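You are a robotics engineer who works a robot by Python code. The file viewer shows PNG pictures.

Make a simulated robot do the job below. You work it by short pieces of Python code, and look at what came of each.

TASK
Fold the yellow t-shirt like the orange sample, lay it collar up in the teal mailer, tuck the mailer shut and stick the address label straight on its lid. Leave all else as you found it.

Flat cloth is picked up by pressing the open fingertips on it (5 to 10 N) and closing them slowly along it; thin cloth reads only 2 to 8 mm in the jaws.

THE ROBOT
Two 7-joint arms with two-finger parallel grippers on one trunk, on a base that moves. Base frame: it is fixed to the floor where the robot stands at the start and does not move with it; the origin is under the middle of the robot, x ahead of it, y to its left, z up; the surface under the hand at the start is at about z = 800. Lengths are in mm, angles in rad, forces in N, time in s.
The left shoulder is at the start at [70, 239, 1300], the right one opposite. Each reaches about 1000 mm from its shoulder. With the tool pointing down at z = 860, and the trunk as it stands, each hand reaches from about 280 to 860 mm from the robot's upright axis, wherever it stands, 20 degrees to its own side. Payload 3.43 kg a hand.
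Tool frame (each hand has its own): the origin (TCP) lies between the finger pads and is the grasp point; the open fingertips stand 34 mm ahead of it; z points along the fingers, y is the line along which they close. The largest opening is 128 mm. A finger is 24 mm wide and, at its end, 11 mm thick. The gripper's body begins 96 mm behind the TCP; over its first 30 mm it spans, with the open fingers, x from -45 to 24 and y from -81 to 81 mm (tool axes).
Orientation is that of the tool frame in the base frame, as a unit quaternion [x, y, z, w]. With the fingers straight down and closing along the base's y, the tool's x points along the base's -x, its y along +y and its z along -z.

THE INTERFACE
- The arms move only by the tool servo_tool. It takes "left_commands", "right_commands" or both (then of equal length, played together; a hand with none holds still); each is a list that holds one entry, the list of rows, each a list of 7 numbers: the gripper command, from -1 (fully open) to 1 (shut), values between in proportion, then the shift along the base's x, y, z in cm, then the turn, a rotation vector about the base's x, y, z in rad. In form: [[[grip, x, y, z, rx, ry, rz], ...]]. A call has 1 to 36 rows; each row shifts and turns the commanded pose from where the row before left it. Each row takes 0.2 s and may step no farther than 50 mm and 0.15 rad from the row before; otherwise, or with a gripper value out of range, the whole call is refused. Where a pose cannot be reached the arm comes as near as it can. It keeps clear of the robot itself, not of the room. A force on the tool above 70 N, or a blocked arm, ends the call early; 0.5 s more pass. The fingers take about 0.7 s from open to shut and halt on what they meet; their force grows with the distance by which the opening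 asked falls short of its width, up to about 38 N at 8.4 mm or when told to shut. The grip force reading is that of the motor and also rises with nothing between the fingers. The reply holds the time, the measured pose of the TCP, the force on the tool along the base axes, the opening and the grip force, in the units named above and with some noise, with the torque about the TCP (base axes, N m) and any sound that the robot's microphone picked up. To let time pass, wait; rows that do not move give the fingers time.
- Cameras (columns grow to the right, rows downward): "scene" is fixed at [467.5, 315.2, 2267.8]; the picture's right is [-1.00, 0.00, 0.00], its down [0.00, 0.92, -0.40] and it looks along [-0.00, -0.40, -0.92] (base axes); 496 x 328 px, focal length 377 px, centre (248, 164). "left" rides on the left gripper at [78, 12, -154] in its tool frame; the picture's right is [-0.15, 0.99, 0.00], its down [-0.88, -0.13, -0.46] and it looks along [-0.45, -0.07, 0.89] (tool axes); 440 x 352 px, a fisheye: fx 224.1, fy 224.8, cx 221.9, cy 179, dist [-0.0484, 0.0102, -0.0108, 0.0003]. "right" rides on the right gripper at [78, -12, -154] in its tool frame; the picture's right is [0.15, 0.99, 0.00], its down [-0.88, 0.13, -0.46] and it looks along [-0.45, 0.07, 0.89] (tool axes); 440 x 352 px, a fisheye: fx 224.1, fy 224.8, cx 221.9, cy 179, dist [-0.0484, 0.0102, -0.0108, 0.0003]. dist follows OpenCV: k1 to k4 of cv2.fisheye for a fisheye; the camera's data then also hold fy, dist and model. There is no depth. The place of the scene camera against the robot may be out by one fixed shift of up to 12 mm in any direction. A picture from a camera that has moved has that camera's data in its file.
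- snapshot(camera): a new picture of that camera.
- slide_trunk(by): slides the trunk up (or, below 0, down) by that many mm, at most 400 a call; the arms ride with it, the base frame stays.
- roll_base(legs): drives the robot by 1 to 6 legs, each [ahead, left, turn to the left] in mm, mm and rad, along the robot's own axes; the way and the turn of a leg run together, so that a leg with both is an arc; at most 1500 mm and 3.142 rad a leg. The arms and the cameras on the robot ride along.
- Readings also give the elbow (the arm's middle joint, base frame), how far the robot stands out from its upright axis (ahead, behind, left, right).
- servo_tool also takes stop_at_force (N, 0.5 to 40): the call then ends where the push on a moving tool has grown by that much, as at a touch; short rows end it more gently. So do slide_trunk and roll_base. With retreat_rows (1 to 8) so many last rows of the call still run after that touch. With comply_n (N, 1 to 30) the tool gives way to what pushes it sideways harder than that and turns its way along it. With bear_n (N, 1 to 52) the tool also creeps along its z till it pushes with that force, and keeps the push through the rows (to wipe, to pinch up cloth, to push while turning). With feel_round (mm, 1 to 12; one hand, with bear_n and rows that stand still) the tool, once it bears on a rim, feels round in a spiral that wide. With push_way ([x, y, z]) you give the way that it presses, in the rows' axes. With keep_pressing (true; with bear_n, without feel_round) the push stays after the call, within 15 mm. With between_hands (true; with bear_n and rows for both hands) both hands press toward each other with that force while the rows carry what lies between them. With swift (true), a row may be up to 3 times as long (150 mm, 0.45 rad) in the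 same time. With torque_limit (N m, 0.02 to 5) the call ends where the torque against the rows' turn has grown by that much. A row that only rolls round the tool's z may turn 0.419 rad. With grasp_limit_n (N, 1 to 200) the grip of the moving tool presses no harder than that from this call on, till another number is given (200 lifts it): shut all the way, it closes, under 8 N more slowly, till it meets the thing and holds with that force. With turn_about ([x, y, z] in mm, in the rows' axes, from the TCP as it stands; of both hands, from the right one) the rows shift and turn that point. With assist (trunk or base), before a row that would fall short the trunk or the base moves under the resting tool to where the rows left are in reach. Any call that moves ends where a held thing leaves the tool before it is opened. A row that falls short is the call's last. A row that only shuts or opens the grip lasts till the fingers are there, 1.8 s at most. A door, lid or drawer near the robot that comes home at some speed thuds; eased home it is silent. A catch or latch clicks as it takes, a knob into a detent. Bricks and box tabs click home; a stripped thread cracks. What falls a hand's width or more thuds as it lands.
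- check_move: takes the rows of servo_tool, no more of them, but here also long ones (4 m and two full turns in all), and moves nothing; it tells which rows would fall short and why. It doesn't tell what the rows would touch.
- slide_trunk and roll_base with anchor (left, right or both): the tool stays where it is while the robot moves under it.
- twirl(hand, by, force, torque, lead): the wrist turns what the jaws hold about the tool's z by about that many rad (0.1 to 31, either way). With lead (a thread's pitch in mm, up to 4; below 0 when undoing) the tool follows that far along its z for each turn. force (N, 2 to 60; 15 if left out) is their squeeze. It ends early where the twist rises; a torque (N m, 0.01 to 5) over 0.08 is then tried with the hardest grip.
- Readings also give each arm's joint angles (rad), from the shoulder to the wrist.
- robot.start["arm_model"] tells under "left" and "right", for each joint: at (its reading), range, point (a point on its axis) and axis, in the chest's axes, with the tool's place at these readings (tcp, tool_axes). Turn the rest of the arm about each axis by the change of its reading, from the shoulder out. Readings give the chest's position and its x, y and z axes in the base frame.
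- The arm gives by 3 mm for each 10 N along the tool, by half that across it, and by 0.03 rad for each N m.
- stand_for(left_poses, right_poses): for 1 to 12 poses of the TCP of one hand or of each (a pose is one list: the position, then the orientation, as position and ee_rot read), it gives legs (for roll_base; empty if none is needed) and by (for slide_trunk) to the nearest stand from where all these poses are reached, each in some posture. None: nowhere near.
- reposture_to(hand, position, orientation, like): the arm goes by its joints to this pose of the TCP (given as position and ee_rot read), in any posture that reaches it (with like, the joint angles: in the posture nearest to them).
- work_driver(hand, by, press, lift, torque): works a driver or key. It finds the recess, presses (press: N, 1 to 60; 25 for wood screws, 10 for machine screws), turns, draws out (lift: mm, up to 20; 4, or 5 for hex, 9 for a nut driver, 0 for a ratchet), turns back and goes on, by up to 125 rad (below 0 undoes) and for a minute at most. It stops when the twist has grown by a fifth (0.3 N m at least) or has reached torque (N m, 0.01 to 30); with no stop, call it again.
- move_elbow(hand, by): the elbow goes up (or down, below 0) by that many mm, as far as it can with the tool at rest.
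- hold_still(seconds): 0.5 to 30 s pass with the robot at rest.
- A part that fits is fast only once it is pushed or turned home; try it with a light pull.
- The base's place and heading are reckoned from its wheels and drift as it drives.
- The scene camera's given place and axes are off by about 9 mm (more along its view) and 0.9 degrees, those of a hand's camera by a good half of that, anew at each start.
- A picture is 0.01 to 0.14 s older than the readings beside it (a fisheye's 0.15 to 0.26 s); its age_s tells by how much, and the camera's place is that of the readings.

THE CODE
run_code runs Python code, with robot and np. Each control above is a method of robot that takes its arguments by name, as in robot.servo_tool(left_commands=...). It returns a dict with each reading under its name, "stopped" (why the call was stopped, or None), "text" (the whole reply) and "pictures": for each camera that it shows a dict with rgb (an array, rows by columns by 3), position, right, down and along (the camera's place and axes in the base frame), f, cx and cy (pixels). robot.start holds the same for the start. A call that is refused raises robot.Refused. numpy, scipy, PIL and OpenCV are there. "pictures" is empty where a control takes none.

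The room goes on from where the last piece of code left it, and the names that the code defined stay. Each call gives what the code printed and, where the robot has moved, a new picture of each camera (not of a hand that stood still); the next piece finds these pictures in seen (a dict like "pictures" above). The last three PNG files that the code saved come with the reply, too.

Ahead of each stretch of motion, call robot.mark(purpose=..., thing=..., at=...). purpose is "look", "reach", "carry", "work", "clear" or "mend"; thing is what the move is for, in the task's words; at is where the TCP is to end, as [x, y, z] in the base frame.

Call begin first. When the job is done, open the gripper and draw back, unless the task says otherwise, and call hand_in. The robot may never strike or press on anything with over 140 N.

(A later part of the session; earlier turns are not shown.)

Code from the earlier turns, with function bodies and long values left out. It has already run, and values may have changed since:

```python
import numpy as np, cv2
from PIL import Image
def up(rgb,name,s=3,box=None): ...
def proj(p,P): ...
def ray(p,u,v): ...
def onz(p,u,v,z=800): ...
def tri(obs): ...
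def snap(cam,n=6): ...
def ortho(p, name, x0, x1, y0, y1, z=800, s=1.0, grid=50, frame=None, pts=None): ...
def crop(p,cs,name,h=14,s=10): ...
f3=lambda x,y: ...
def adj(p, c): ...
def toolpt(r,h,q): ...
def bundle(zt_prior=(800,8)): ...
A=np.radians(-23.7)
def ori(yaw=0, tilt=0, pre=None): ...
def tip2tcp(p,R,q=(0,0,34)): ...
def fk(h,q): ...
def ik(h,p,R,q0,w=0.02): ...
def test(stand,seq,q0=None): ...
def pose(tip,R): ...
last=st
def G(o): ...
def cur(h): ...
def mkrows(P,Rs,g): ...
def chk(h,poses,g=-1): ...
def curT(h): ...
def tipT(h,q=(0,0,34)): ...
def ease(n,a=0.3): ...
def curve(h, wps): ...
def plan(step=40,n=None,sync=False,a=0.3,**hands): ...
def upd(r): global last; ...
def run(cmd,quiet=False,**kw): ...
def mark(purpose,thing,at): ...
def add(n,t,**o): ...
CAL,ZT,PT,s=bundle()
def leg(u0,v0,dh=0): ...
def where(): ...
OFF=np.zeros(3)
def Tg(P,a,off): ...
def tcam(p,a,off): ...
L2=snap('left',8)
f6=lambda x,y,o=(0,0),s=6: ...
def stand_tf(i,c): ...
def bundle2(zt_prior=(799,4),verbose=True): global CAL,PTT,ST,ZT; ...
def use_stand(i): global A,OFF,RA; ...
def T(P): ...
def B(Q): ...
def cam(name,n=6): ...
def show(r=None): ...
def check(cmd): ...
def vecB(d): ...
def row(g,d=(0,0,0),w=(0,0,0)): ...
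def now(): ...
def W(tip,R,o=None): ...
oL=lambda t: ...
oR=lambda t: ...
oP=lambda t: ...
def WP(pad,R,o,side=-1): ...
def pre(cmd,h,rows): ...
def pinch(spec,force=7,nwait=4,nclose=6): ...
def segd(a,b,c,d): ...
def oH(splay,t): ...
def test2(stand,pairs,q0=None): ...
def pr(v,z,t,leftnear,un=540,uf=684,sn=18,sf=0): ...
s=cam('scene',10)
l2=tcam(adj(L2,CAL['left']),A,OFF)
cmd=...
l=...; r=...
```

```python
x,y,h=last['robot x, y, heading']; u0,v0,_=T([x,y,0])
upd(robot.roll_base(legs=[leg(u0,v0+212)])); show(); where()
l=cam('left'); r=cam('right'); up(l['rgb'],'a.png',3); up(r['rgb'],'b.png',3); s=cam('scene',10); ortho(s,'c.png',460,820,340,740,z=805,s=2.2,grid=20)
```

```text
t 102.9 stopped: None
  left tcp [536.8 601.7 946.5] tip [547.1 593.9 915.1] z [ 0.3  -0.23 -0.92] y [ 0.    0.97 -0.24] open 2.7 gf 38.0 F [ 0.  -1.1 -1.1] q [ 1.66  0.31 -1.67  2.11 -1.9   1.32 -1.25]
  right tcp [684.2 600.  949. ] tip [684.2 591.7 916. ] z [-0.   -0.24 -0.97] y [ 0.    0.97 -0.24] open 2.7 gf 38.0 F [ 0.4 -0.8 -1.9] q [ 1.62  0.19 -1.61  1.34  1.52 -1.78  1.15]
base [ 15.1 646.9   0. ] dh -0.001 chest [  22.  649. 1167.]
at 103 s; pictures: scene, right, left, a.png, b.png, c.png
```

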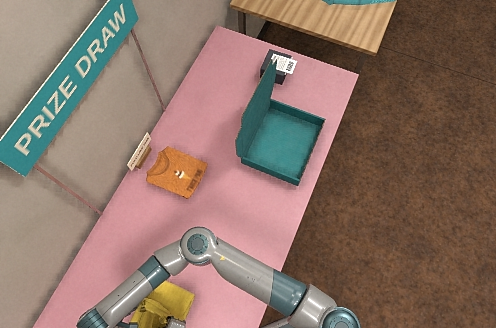

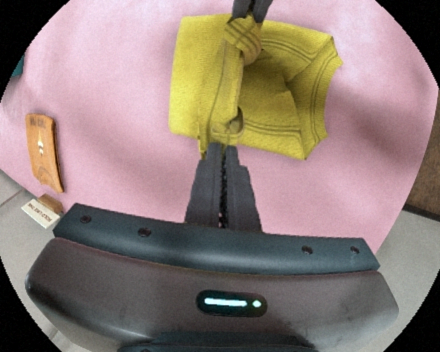

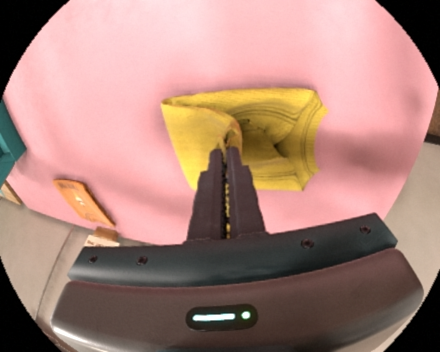

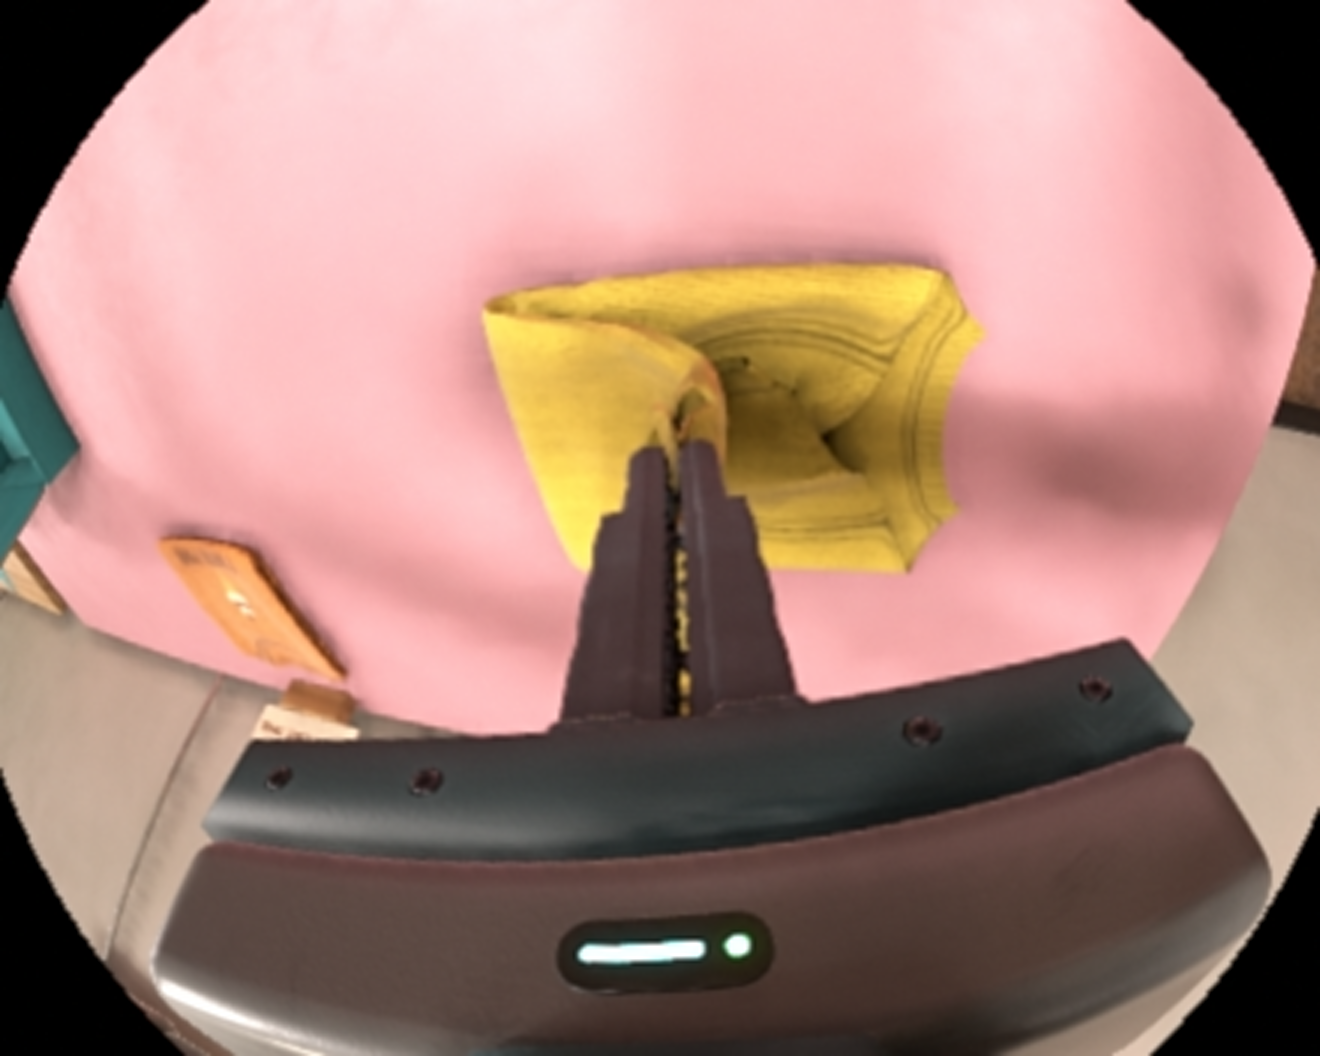

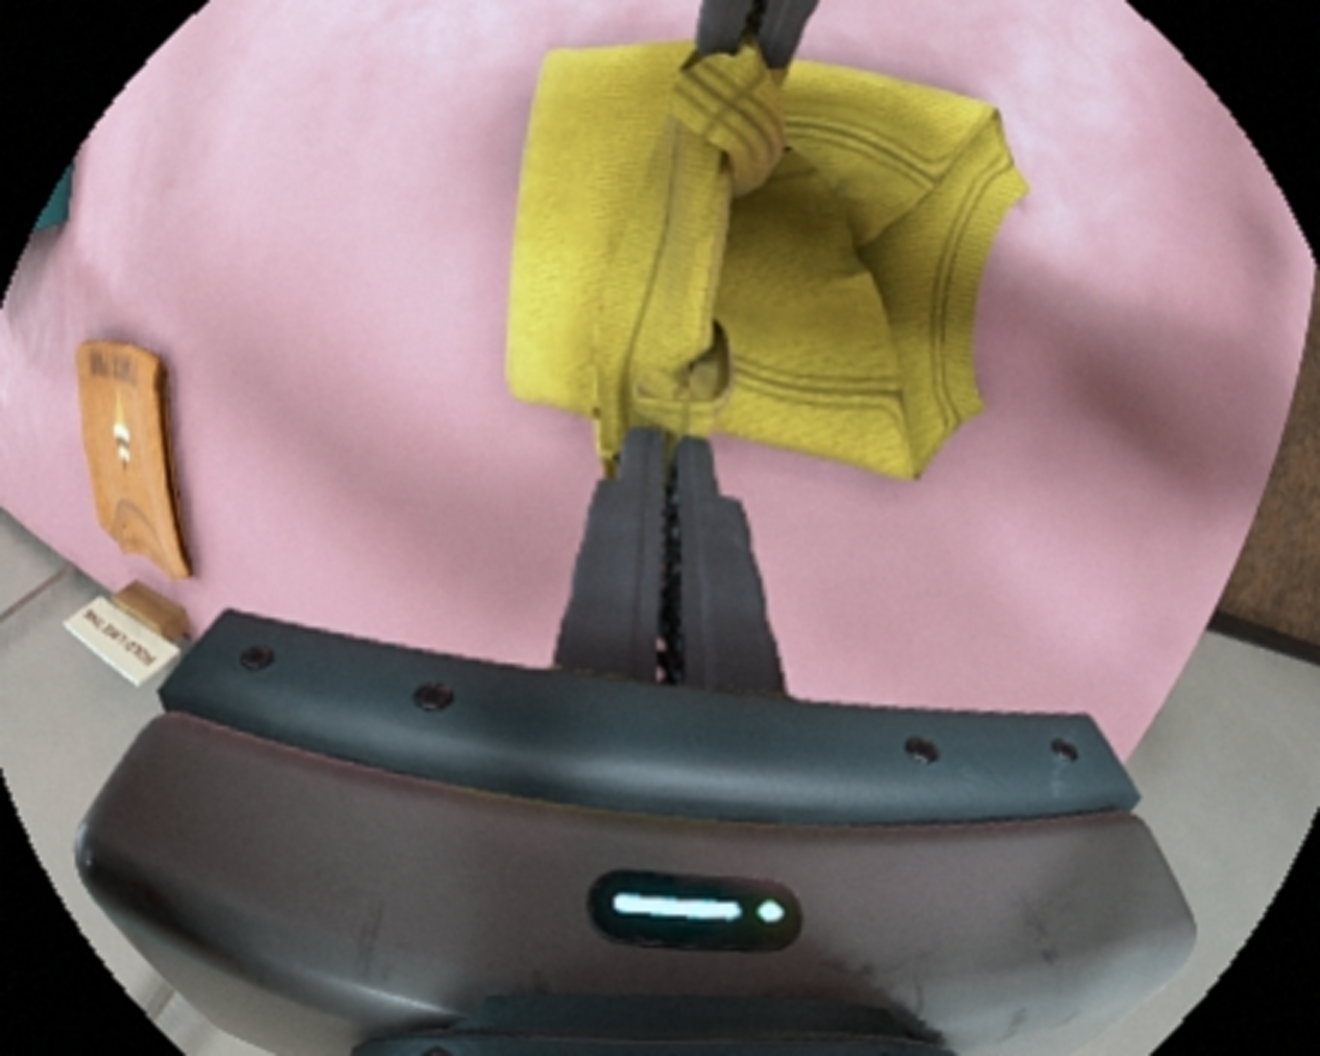

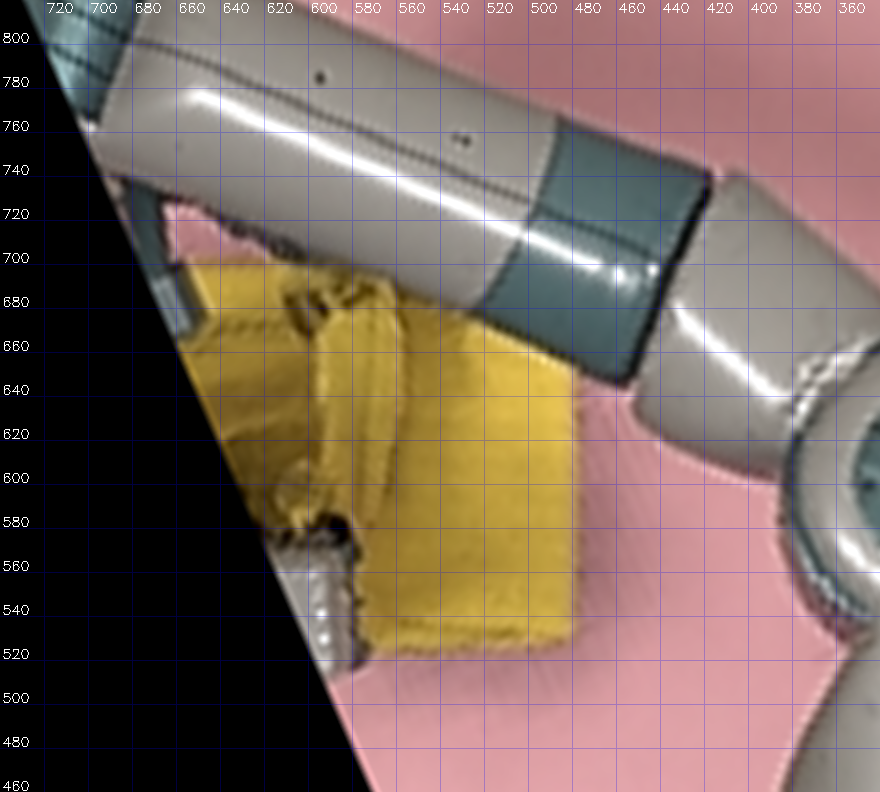

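```python
ortho(r,'a.png',490,740,440,760,z=803,s=4,grid=20); ortho(l,'b.png',490,740,440,760,z=803,s=4,grid=20)
for nm,c,q,z in [('collarN',r,(1029,190),801),('collarF',r,(984,410),801),('collarN',l,(985,330),801),('collarF',l,(958,512),801),('foldN',l,(483,305),810),('foldN',r,(545,52),812),('foldF',r,(505,390),812),('sampBL',r,(160,350),803)]: print(nm,onz(c,*f3(*q),z).round(0))
print(tri([(r,*f3(1029,190)),(l,*f3(985,330))]),tri([(r,*f3(984,410)),(l,*f3(958,512))]))
```

```text
collarN [557. 709. 801.]
collarF [663. 711. 801.]
collarN [552. 709. 801.]
collarF [661. 710. 801.]
foldN [531. 484. 810.]
foldN [533. 483. 812.]
foldF [705. 485. 812.]
sampBL [718. 159. 803.]
(array([555.67 , 710.817, 794.401]), [array([0.2, 0.1]), array([-0.2, -0.1])]) (array([663.781, 711.69 , 797.656]), [array([-0.3, -0.1]), array([0.3, 0.1])])
at 103 s; pictures: a.png, b.png
```

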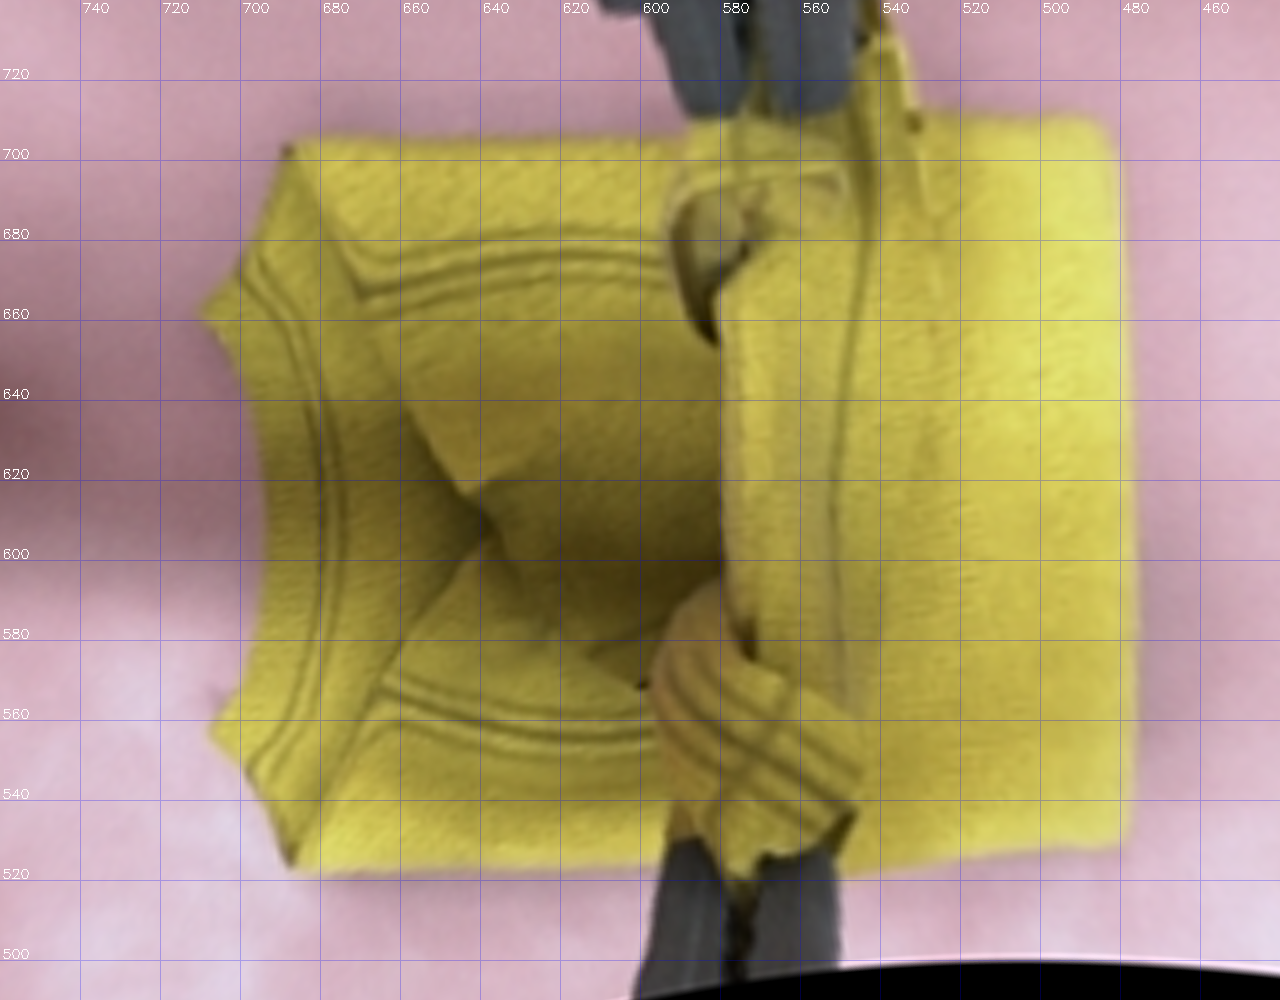

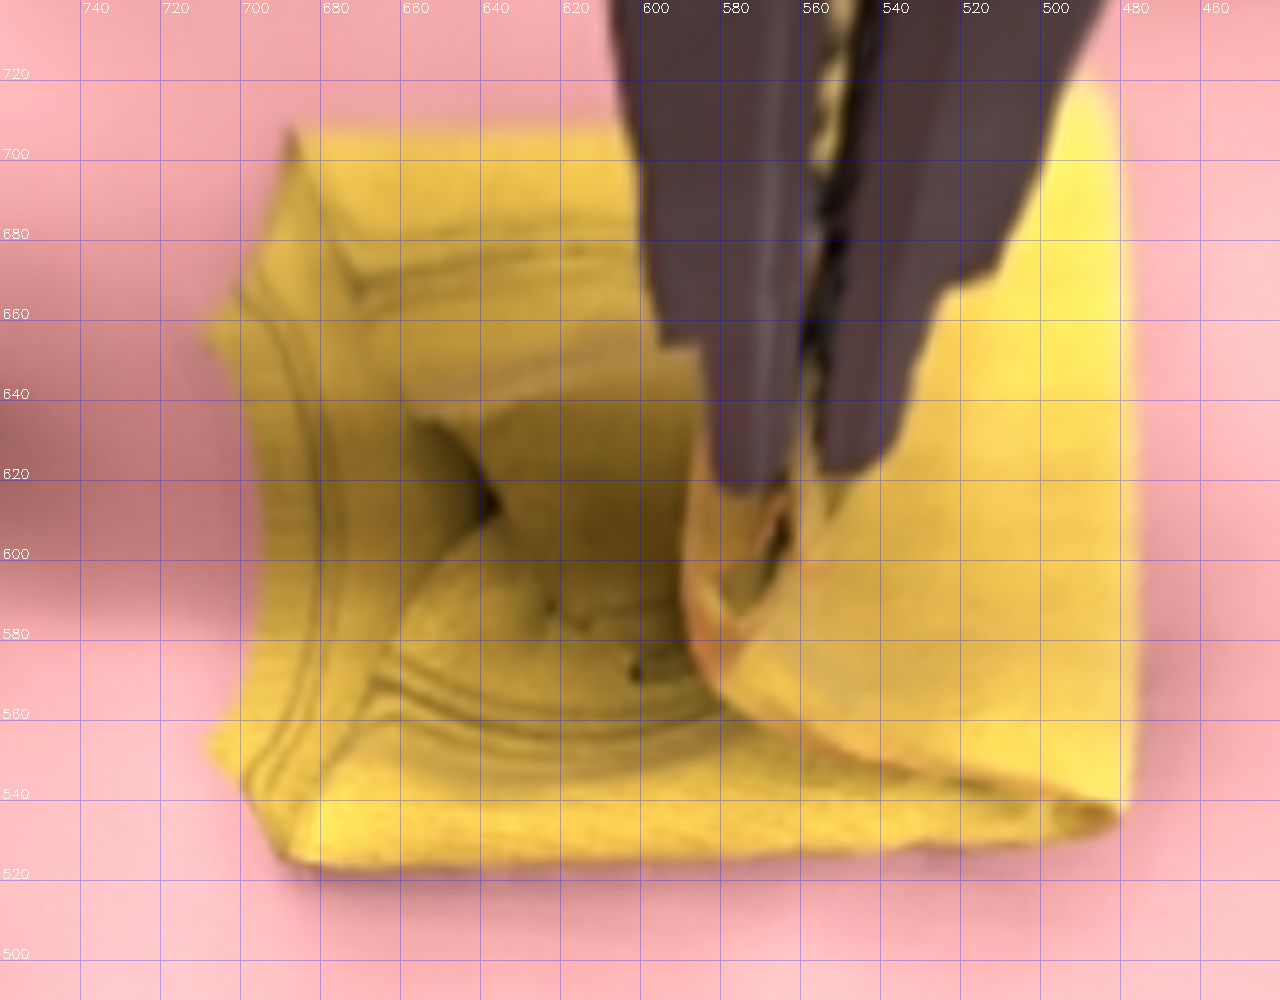

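```python
cmd=plan(step=20,sync=True,left=[W([545,630,872],oH(18,30)),W([544,647,832],oH(18,44))],right=[W([684,630,872],oH(0,30)),W([684,647,832],oH(0,44))])
if check(cmd):
    run(cmd); l=cam('left'); r=cam('right'); ortho(r,'a.png',490,740,440,760,z=812,s=4,grid=20); up(l['rgb'],'b.png',5,(120,50,340,230))
```

```text
12 rows: every row is in reach
t 106.4 stopped: None
  left tcp [533.5 669.3 855.3] tip [543.9 646.9 832. ] z [ 0.31 -0.66 -0.69] y [-0.    0.72 -0.69] open 2.7 gf 37.5 F [ 1.1 -1.5 -0.6] q [ 1.25  0.75 -1.64  2.23 -2.34  0.75 -1.32]
  right tcp [683.5 670.6 856.4] tip [683.7 647.  832. ] z [ 0.   -0.7  -0.72] y [ 0.    0.72 -0.7 ] open 2.7 gf 37.8 F [ 2.3 -2.1 -2.5] q [ 1.5  -0.34 -2.02  0.71  1.46 -1.9   1.01]
at 106 s; pictures: scene, right, left, a.png, b.png
```

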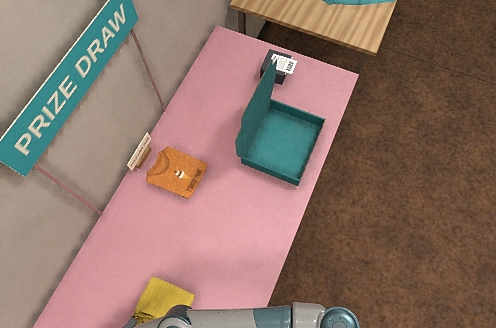

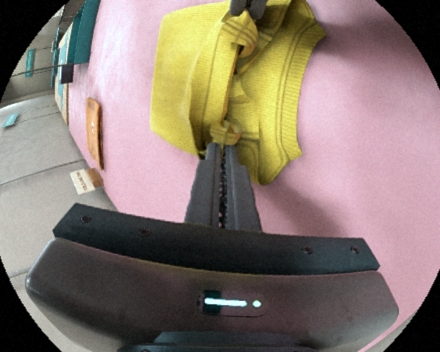

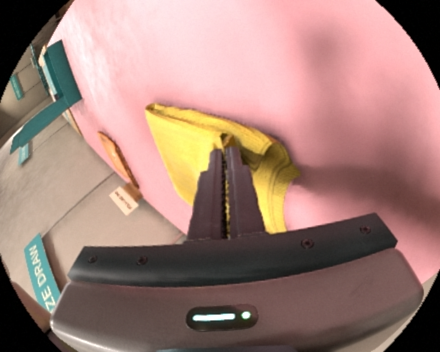

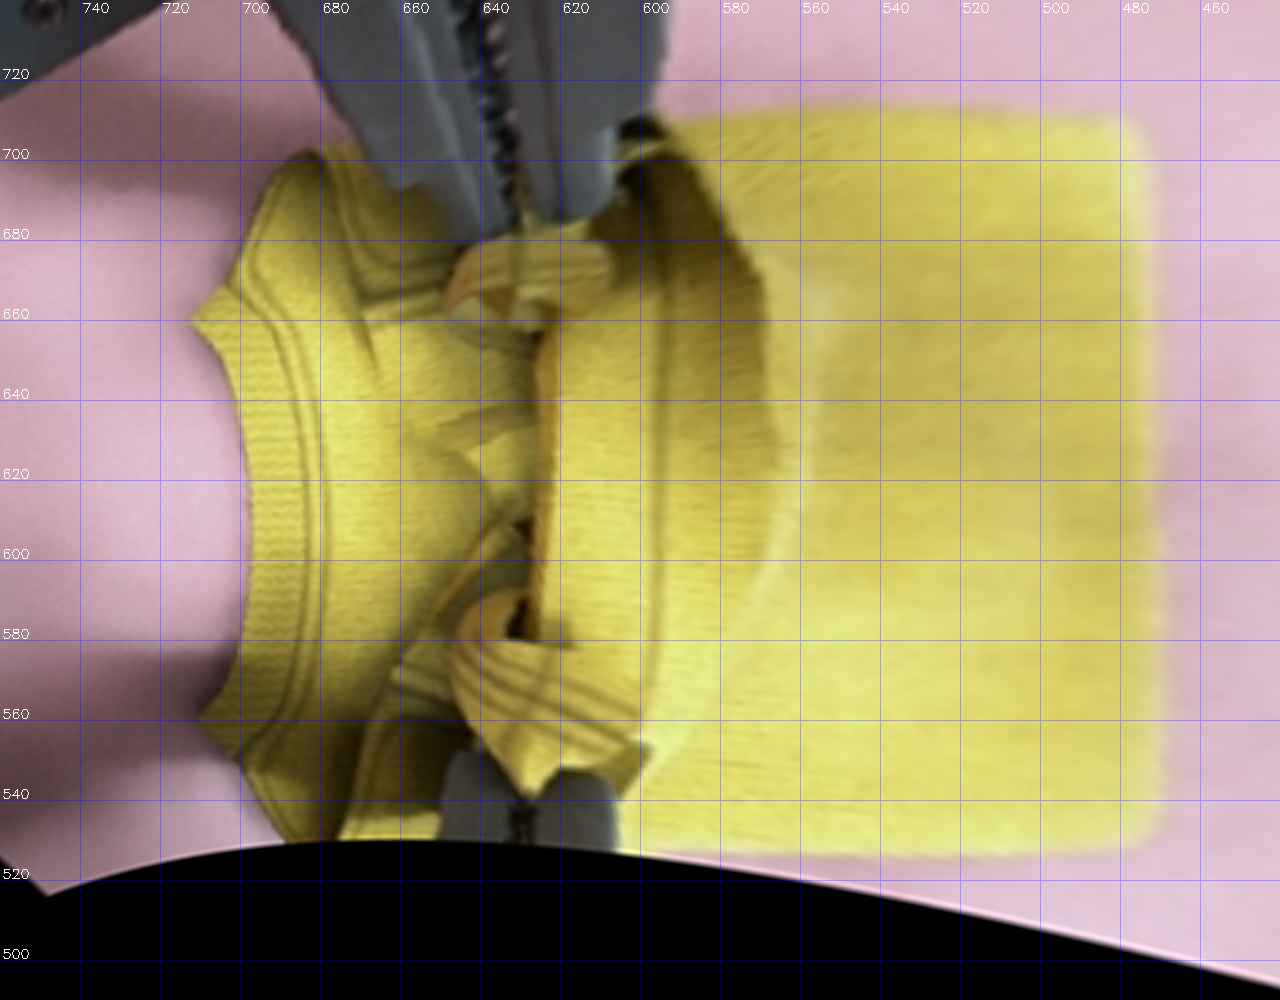

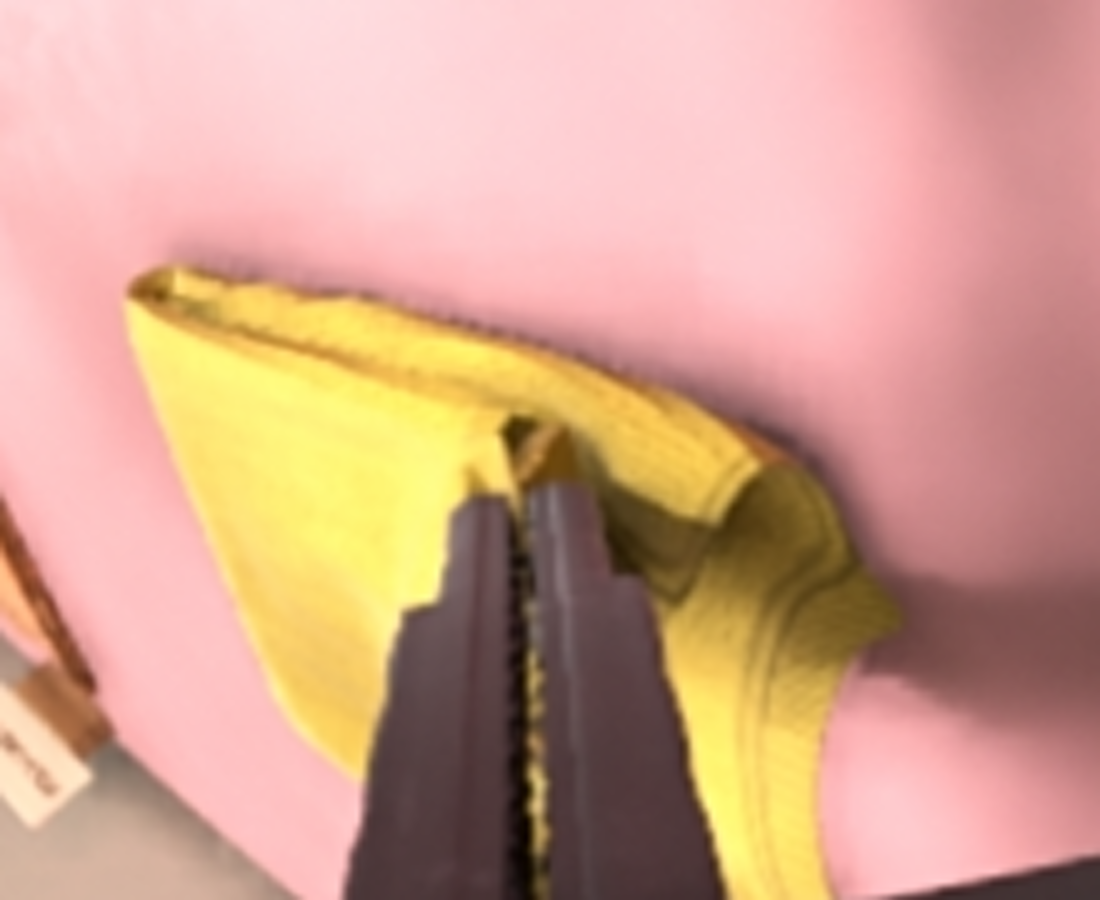

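```python
s=cam('scene',12); ortho(s,'c.png',490,740,440,640,z=808,s=4,grid=20)
print(onz(l,*f6(127,293,(120,50),5),812),onz(l,*f6(180,266,(120,50),5),801),onz(l,*f6(905,622,(120,50),5),801))
```

```text
[536.113 478.617 812.   ] [530.189 494.769 801.   ] [553.364 709.517 801.   ]
at 106 s; pictures: c.png
```

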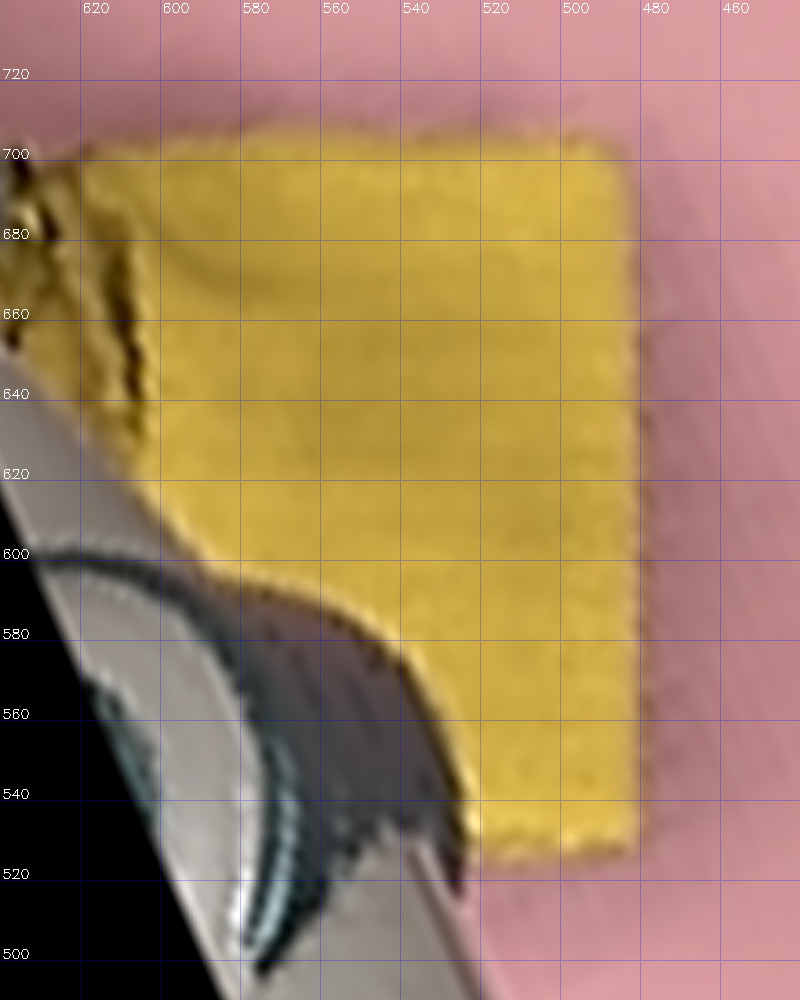

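```python
cmd=plan(step=8,sync=True,left=[W([544,657,829],oH(18,43))],right=[W([684,657,829],oH(0,43))])
if check(cmd):
    run(cmd,quiet=True); mark('clear','yellow t-shirt',[684,680,915])
    cmd=plan(step=20,sync=True,left=[W([544,680,838],oH(18,36),18),W([544,690,880],oH(20,16),34)],right=[W([684,680,838],oH(0,36),18),W([684,690,880],oH(3,16),34)])
    for h in('left','right'):
        pre(cmd,h,[row(G(12),(0,1,3)),row(G(16))])
        for rw in cmd[h+'_commands'][0][2:]: rw[0]=min(rw[0],G(16))
    if check(cmd):
        run(cmd); l=cam('left'); r=cam('right'); ortho(r,'a.png',490,740,440,760,z=815,s=4,grid=20); up(l['rgb'],'b.png',5,(80,50,340,230))
```

```text
2 rows: every row is in reach
13 rows: every row is in reach
t 111.0 stopped: None
  left tcp [532.6 699.6 913.7] tip [544.1 690.7 883. ] z [ 0.34 -0.26 -0.9 ] y [ 0.    0.96 -0.28] open 33.6 gf 0.0 F [ 0.6 -0.8 -1.1] q [ 1.57  0.58 -1.72  2.29 -2.08  1.25 -1.3 ]
  right tcp [681.8 699.9 915.7] tip [683.4 690.6 883.1] z [ 0.05 -0.28 -0.96] y [ 0.    0.96 -0.28] open 33.6 gf 0.1 F [-0.  -0.1 -1.2] q [ 1.62 -0.06 -1.75  1.15  1.54 -1.67  1.19]
at 111 s; pictures: scene, right, left, a.png, b.png
```

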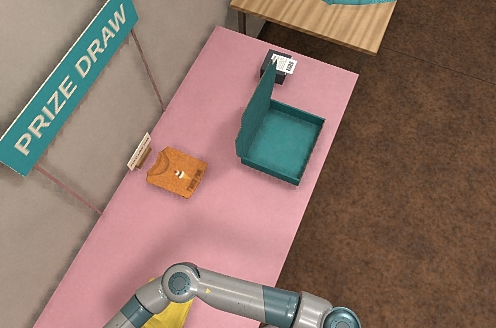

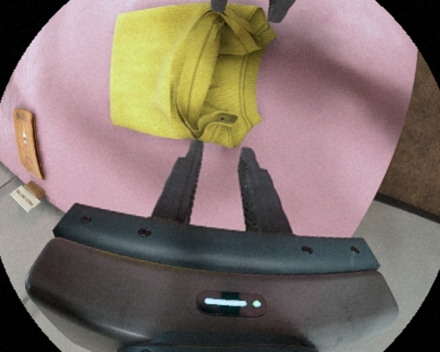

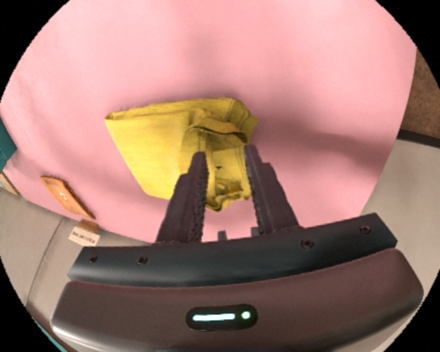

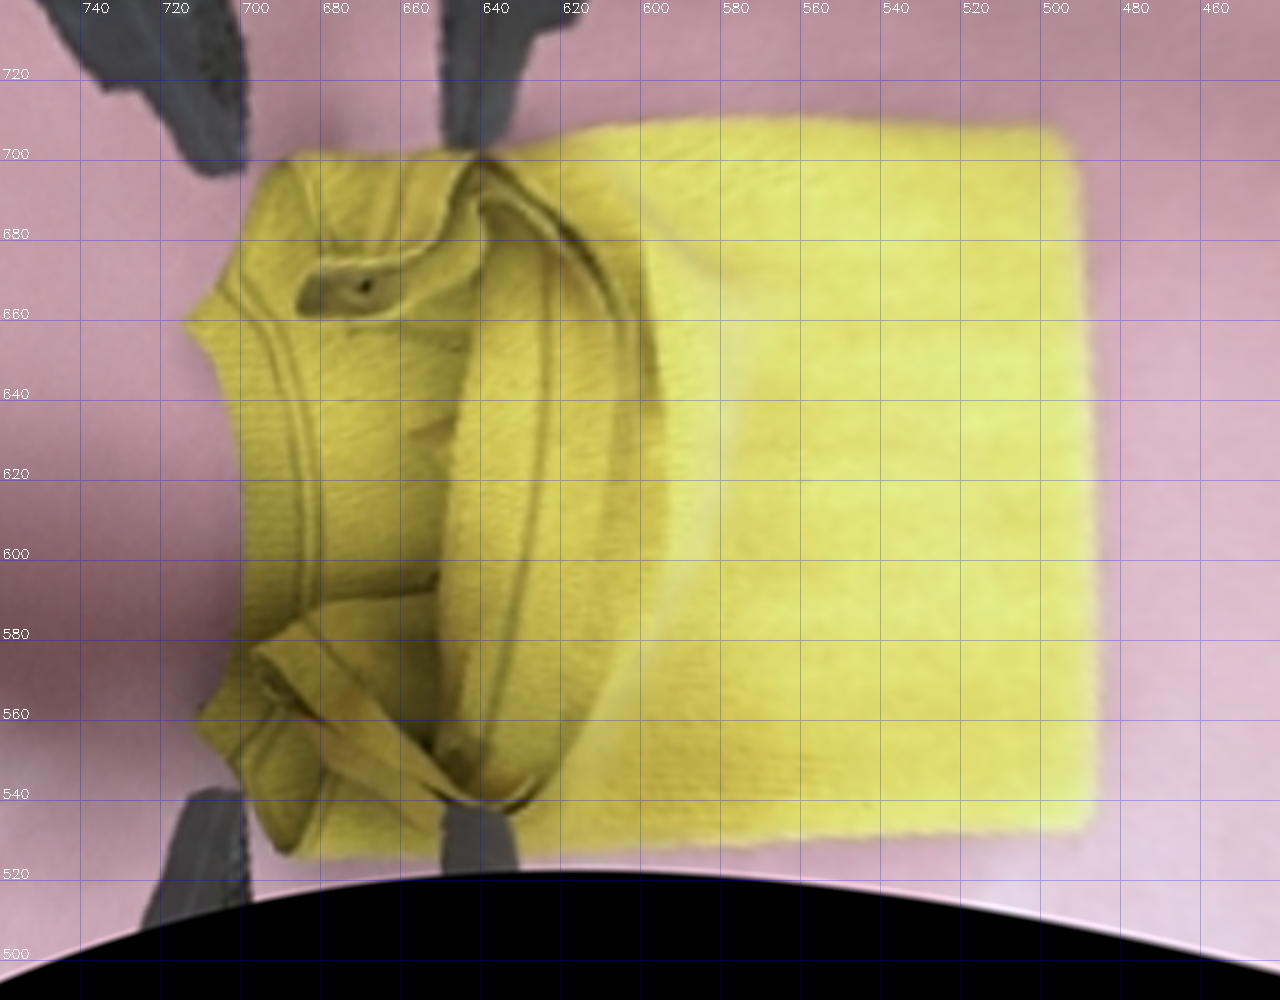

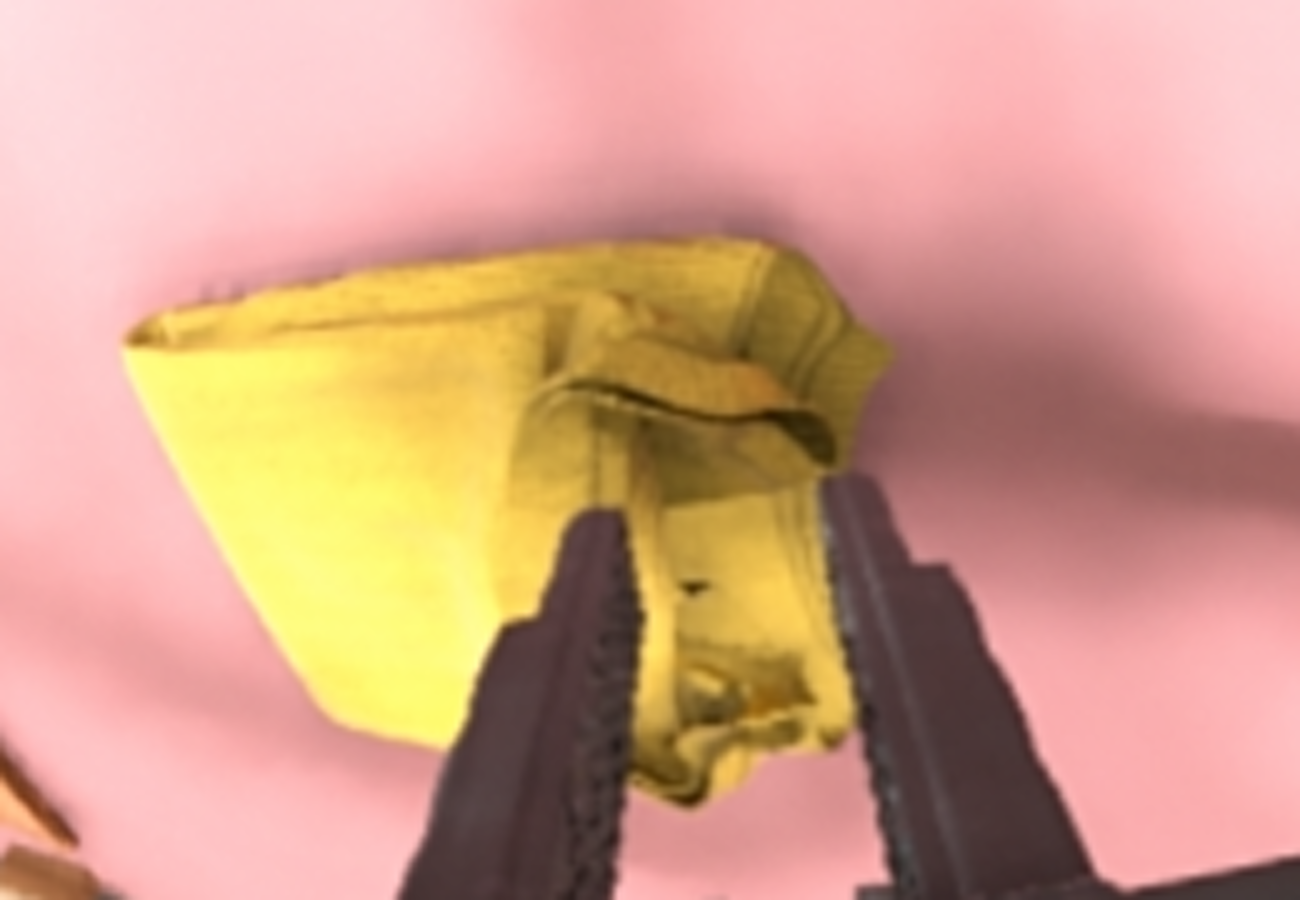

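```python
l=cam('left',12); r=cam('right',12); print(l['position'],r['position'])
ims=[]
for z in (815,828,841):
    a=ortho(l,None,510,720,580,720,z=z,s=2.8,grid=20); b=ortho(r,None,510,720,580,720,z=z,s=2.8,grid=20); ims.append(np.vstack([a,b]))
Image.fromarray(np.hstack(ims)).save('a.png'); up(r['rgb'],'b.png',7,(150,0,290,160))
```

```text
[ 409.26   742.244 1025.243] [ 601.337  731.817 1065.337]
at 111 s; pictures: a.png, b.png
```

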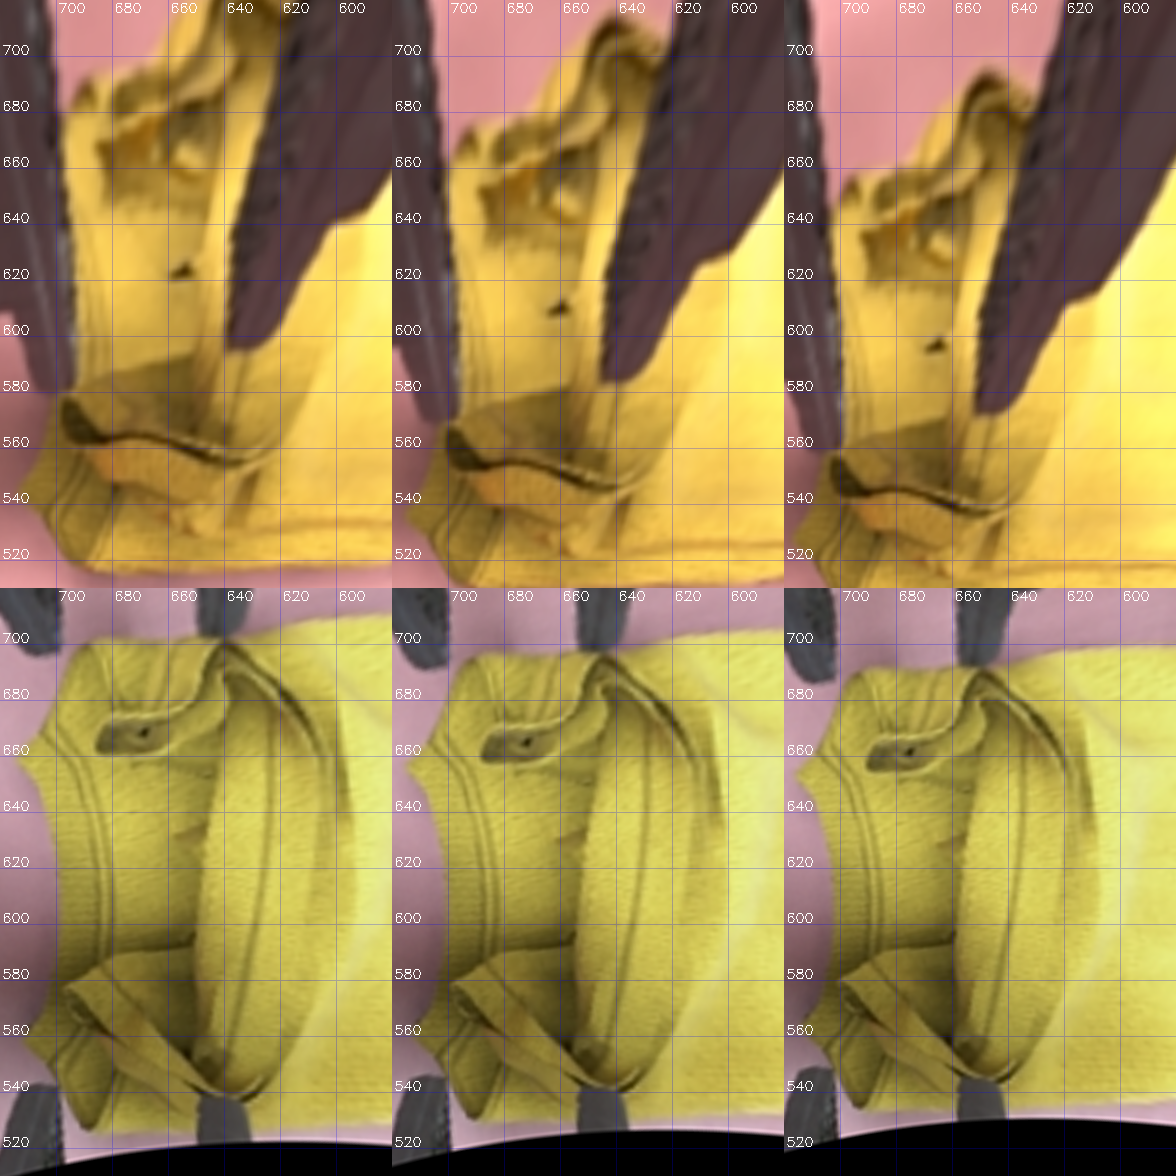

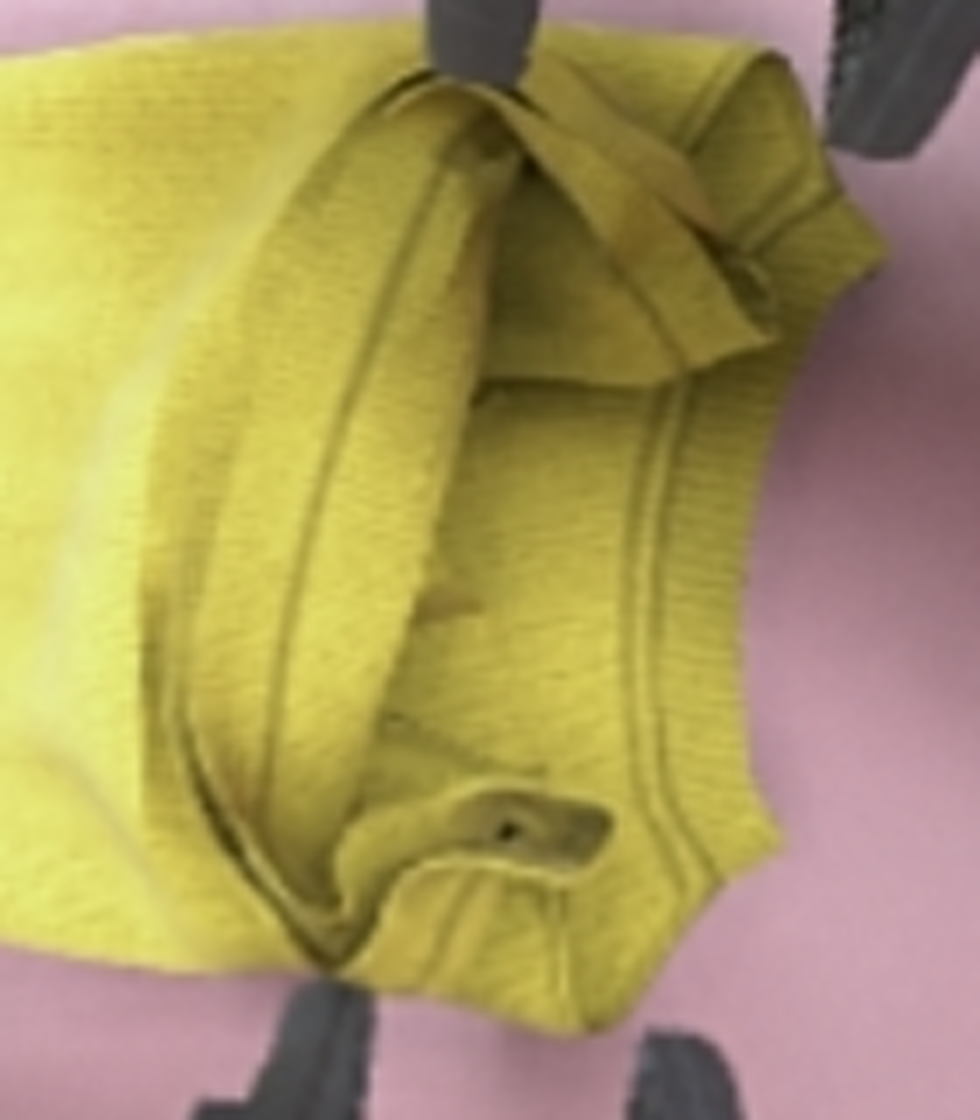

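```python
def wp2(v,z,t,un=556,uf=677,sn=24,sf=2,o=None): return W([un,v,z+4],oH(sn,t),o),W([uf,v,z],oH(sf,t),o)
ws=[wp2(610,868,4),wp2(584,845,0),wp2(590,828,0),wp2(640,826,0),wp2(690,821,4),wp2(704,840,6),wp2(690,875,4)]
cmd=plan(step=20,sync=True,a=0.15,left=[w[0] for w in ws],right=[w[1] for w in ws])
if check(cmd):
    mark('work','yellow t-shirt',ws[4][1][0]); run(cmd); l=cam('left'); r=cam('right'); ortho(r,'a.png',490,740,440,760,z=815,s=4,grid=20); up(l['rgb'],'b.png',5,(80,50,340,230))
```

```text
18 rows: every row is in reach
t 115.1 stopped: None
  left tcp [541.5 692.  909.9] tip [555.4 689.8 878.9] z [ 0.41 -0.06 -0.91] y [ 0.    1.   -0.07] open 33.6 gf 0.0 F [-1.  -0.4 -1.1] q [ 1.64  0.42 -1.81  2.24 -2.08  1.42 -1.24]
  right tcp [676.  692.1 908.7] tip [677.3 689.8 874.8] z [ 0.04 -0.07 -1.  ] y [ 0.    1.   -0.07] open 33.6 gf 0.1 F [ 0.   0.1 -1.3] q [ 1.57  0.09 -1.66  1.31  1.53 -1.54  1.22]
at 115 s; pictures: scene, right, left, a.png, b.png
```

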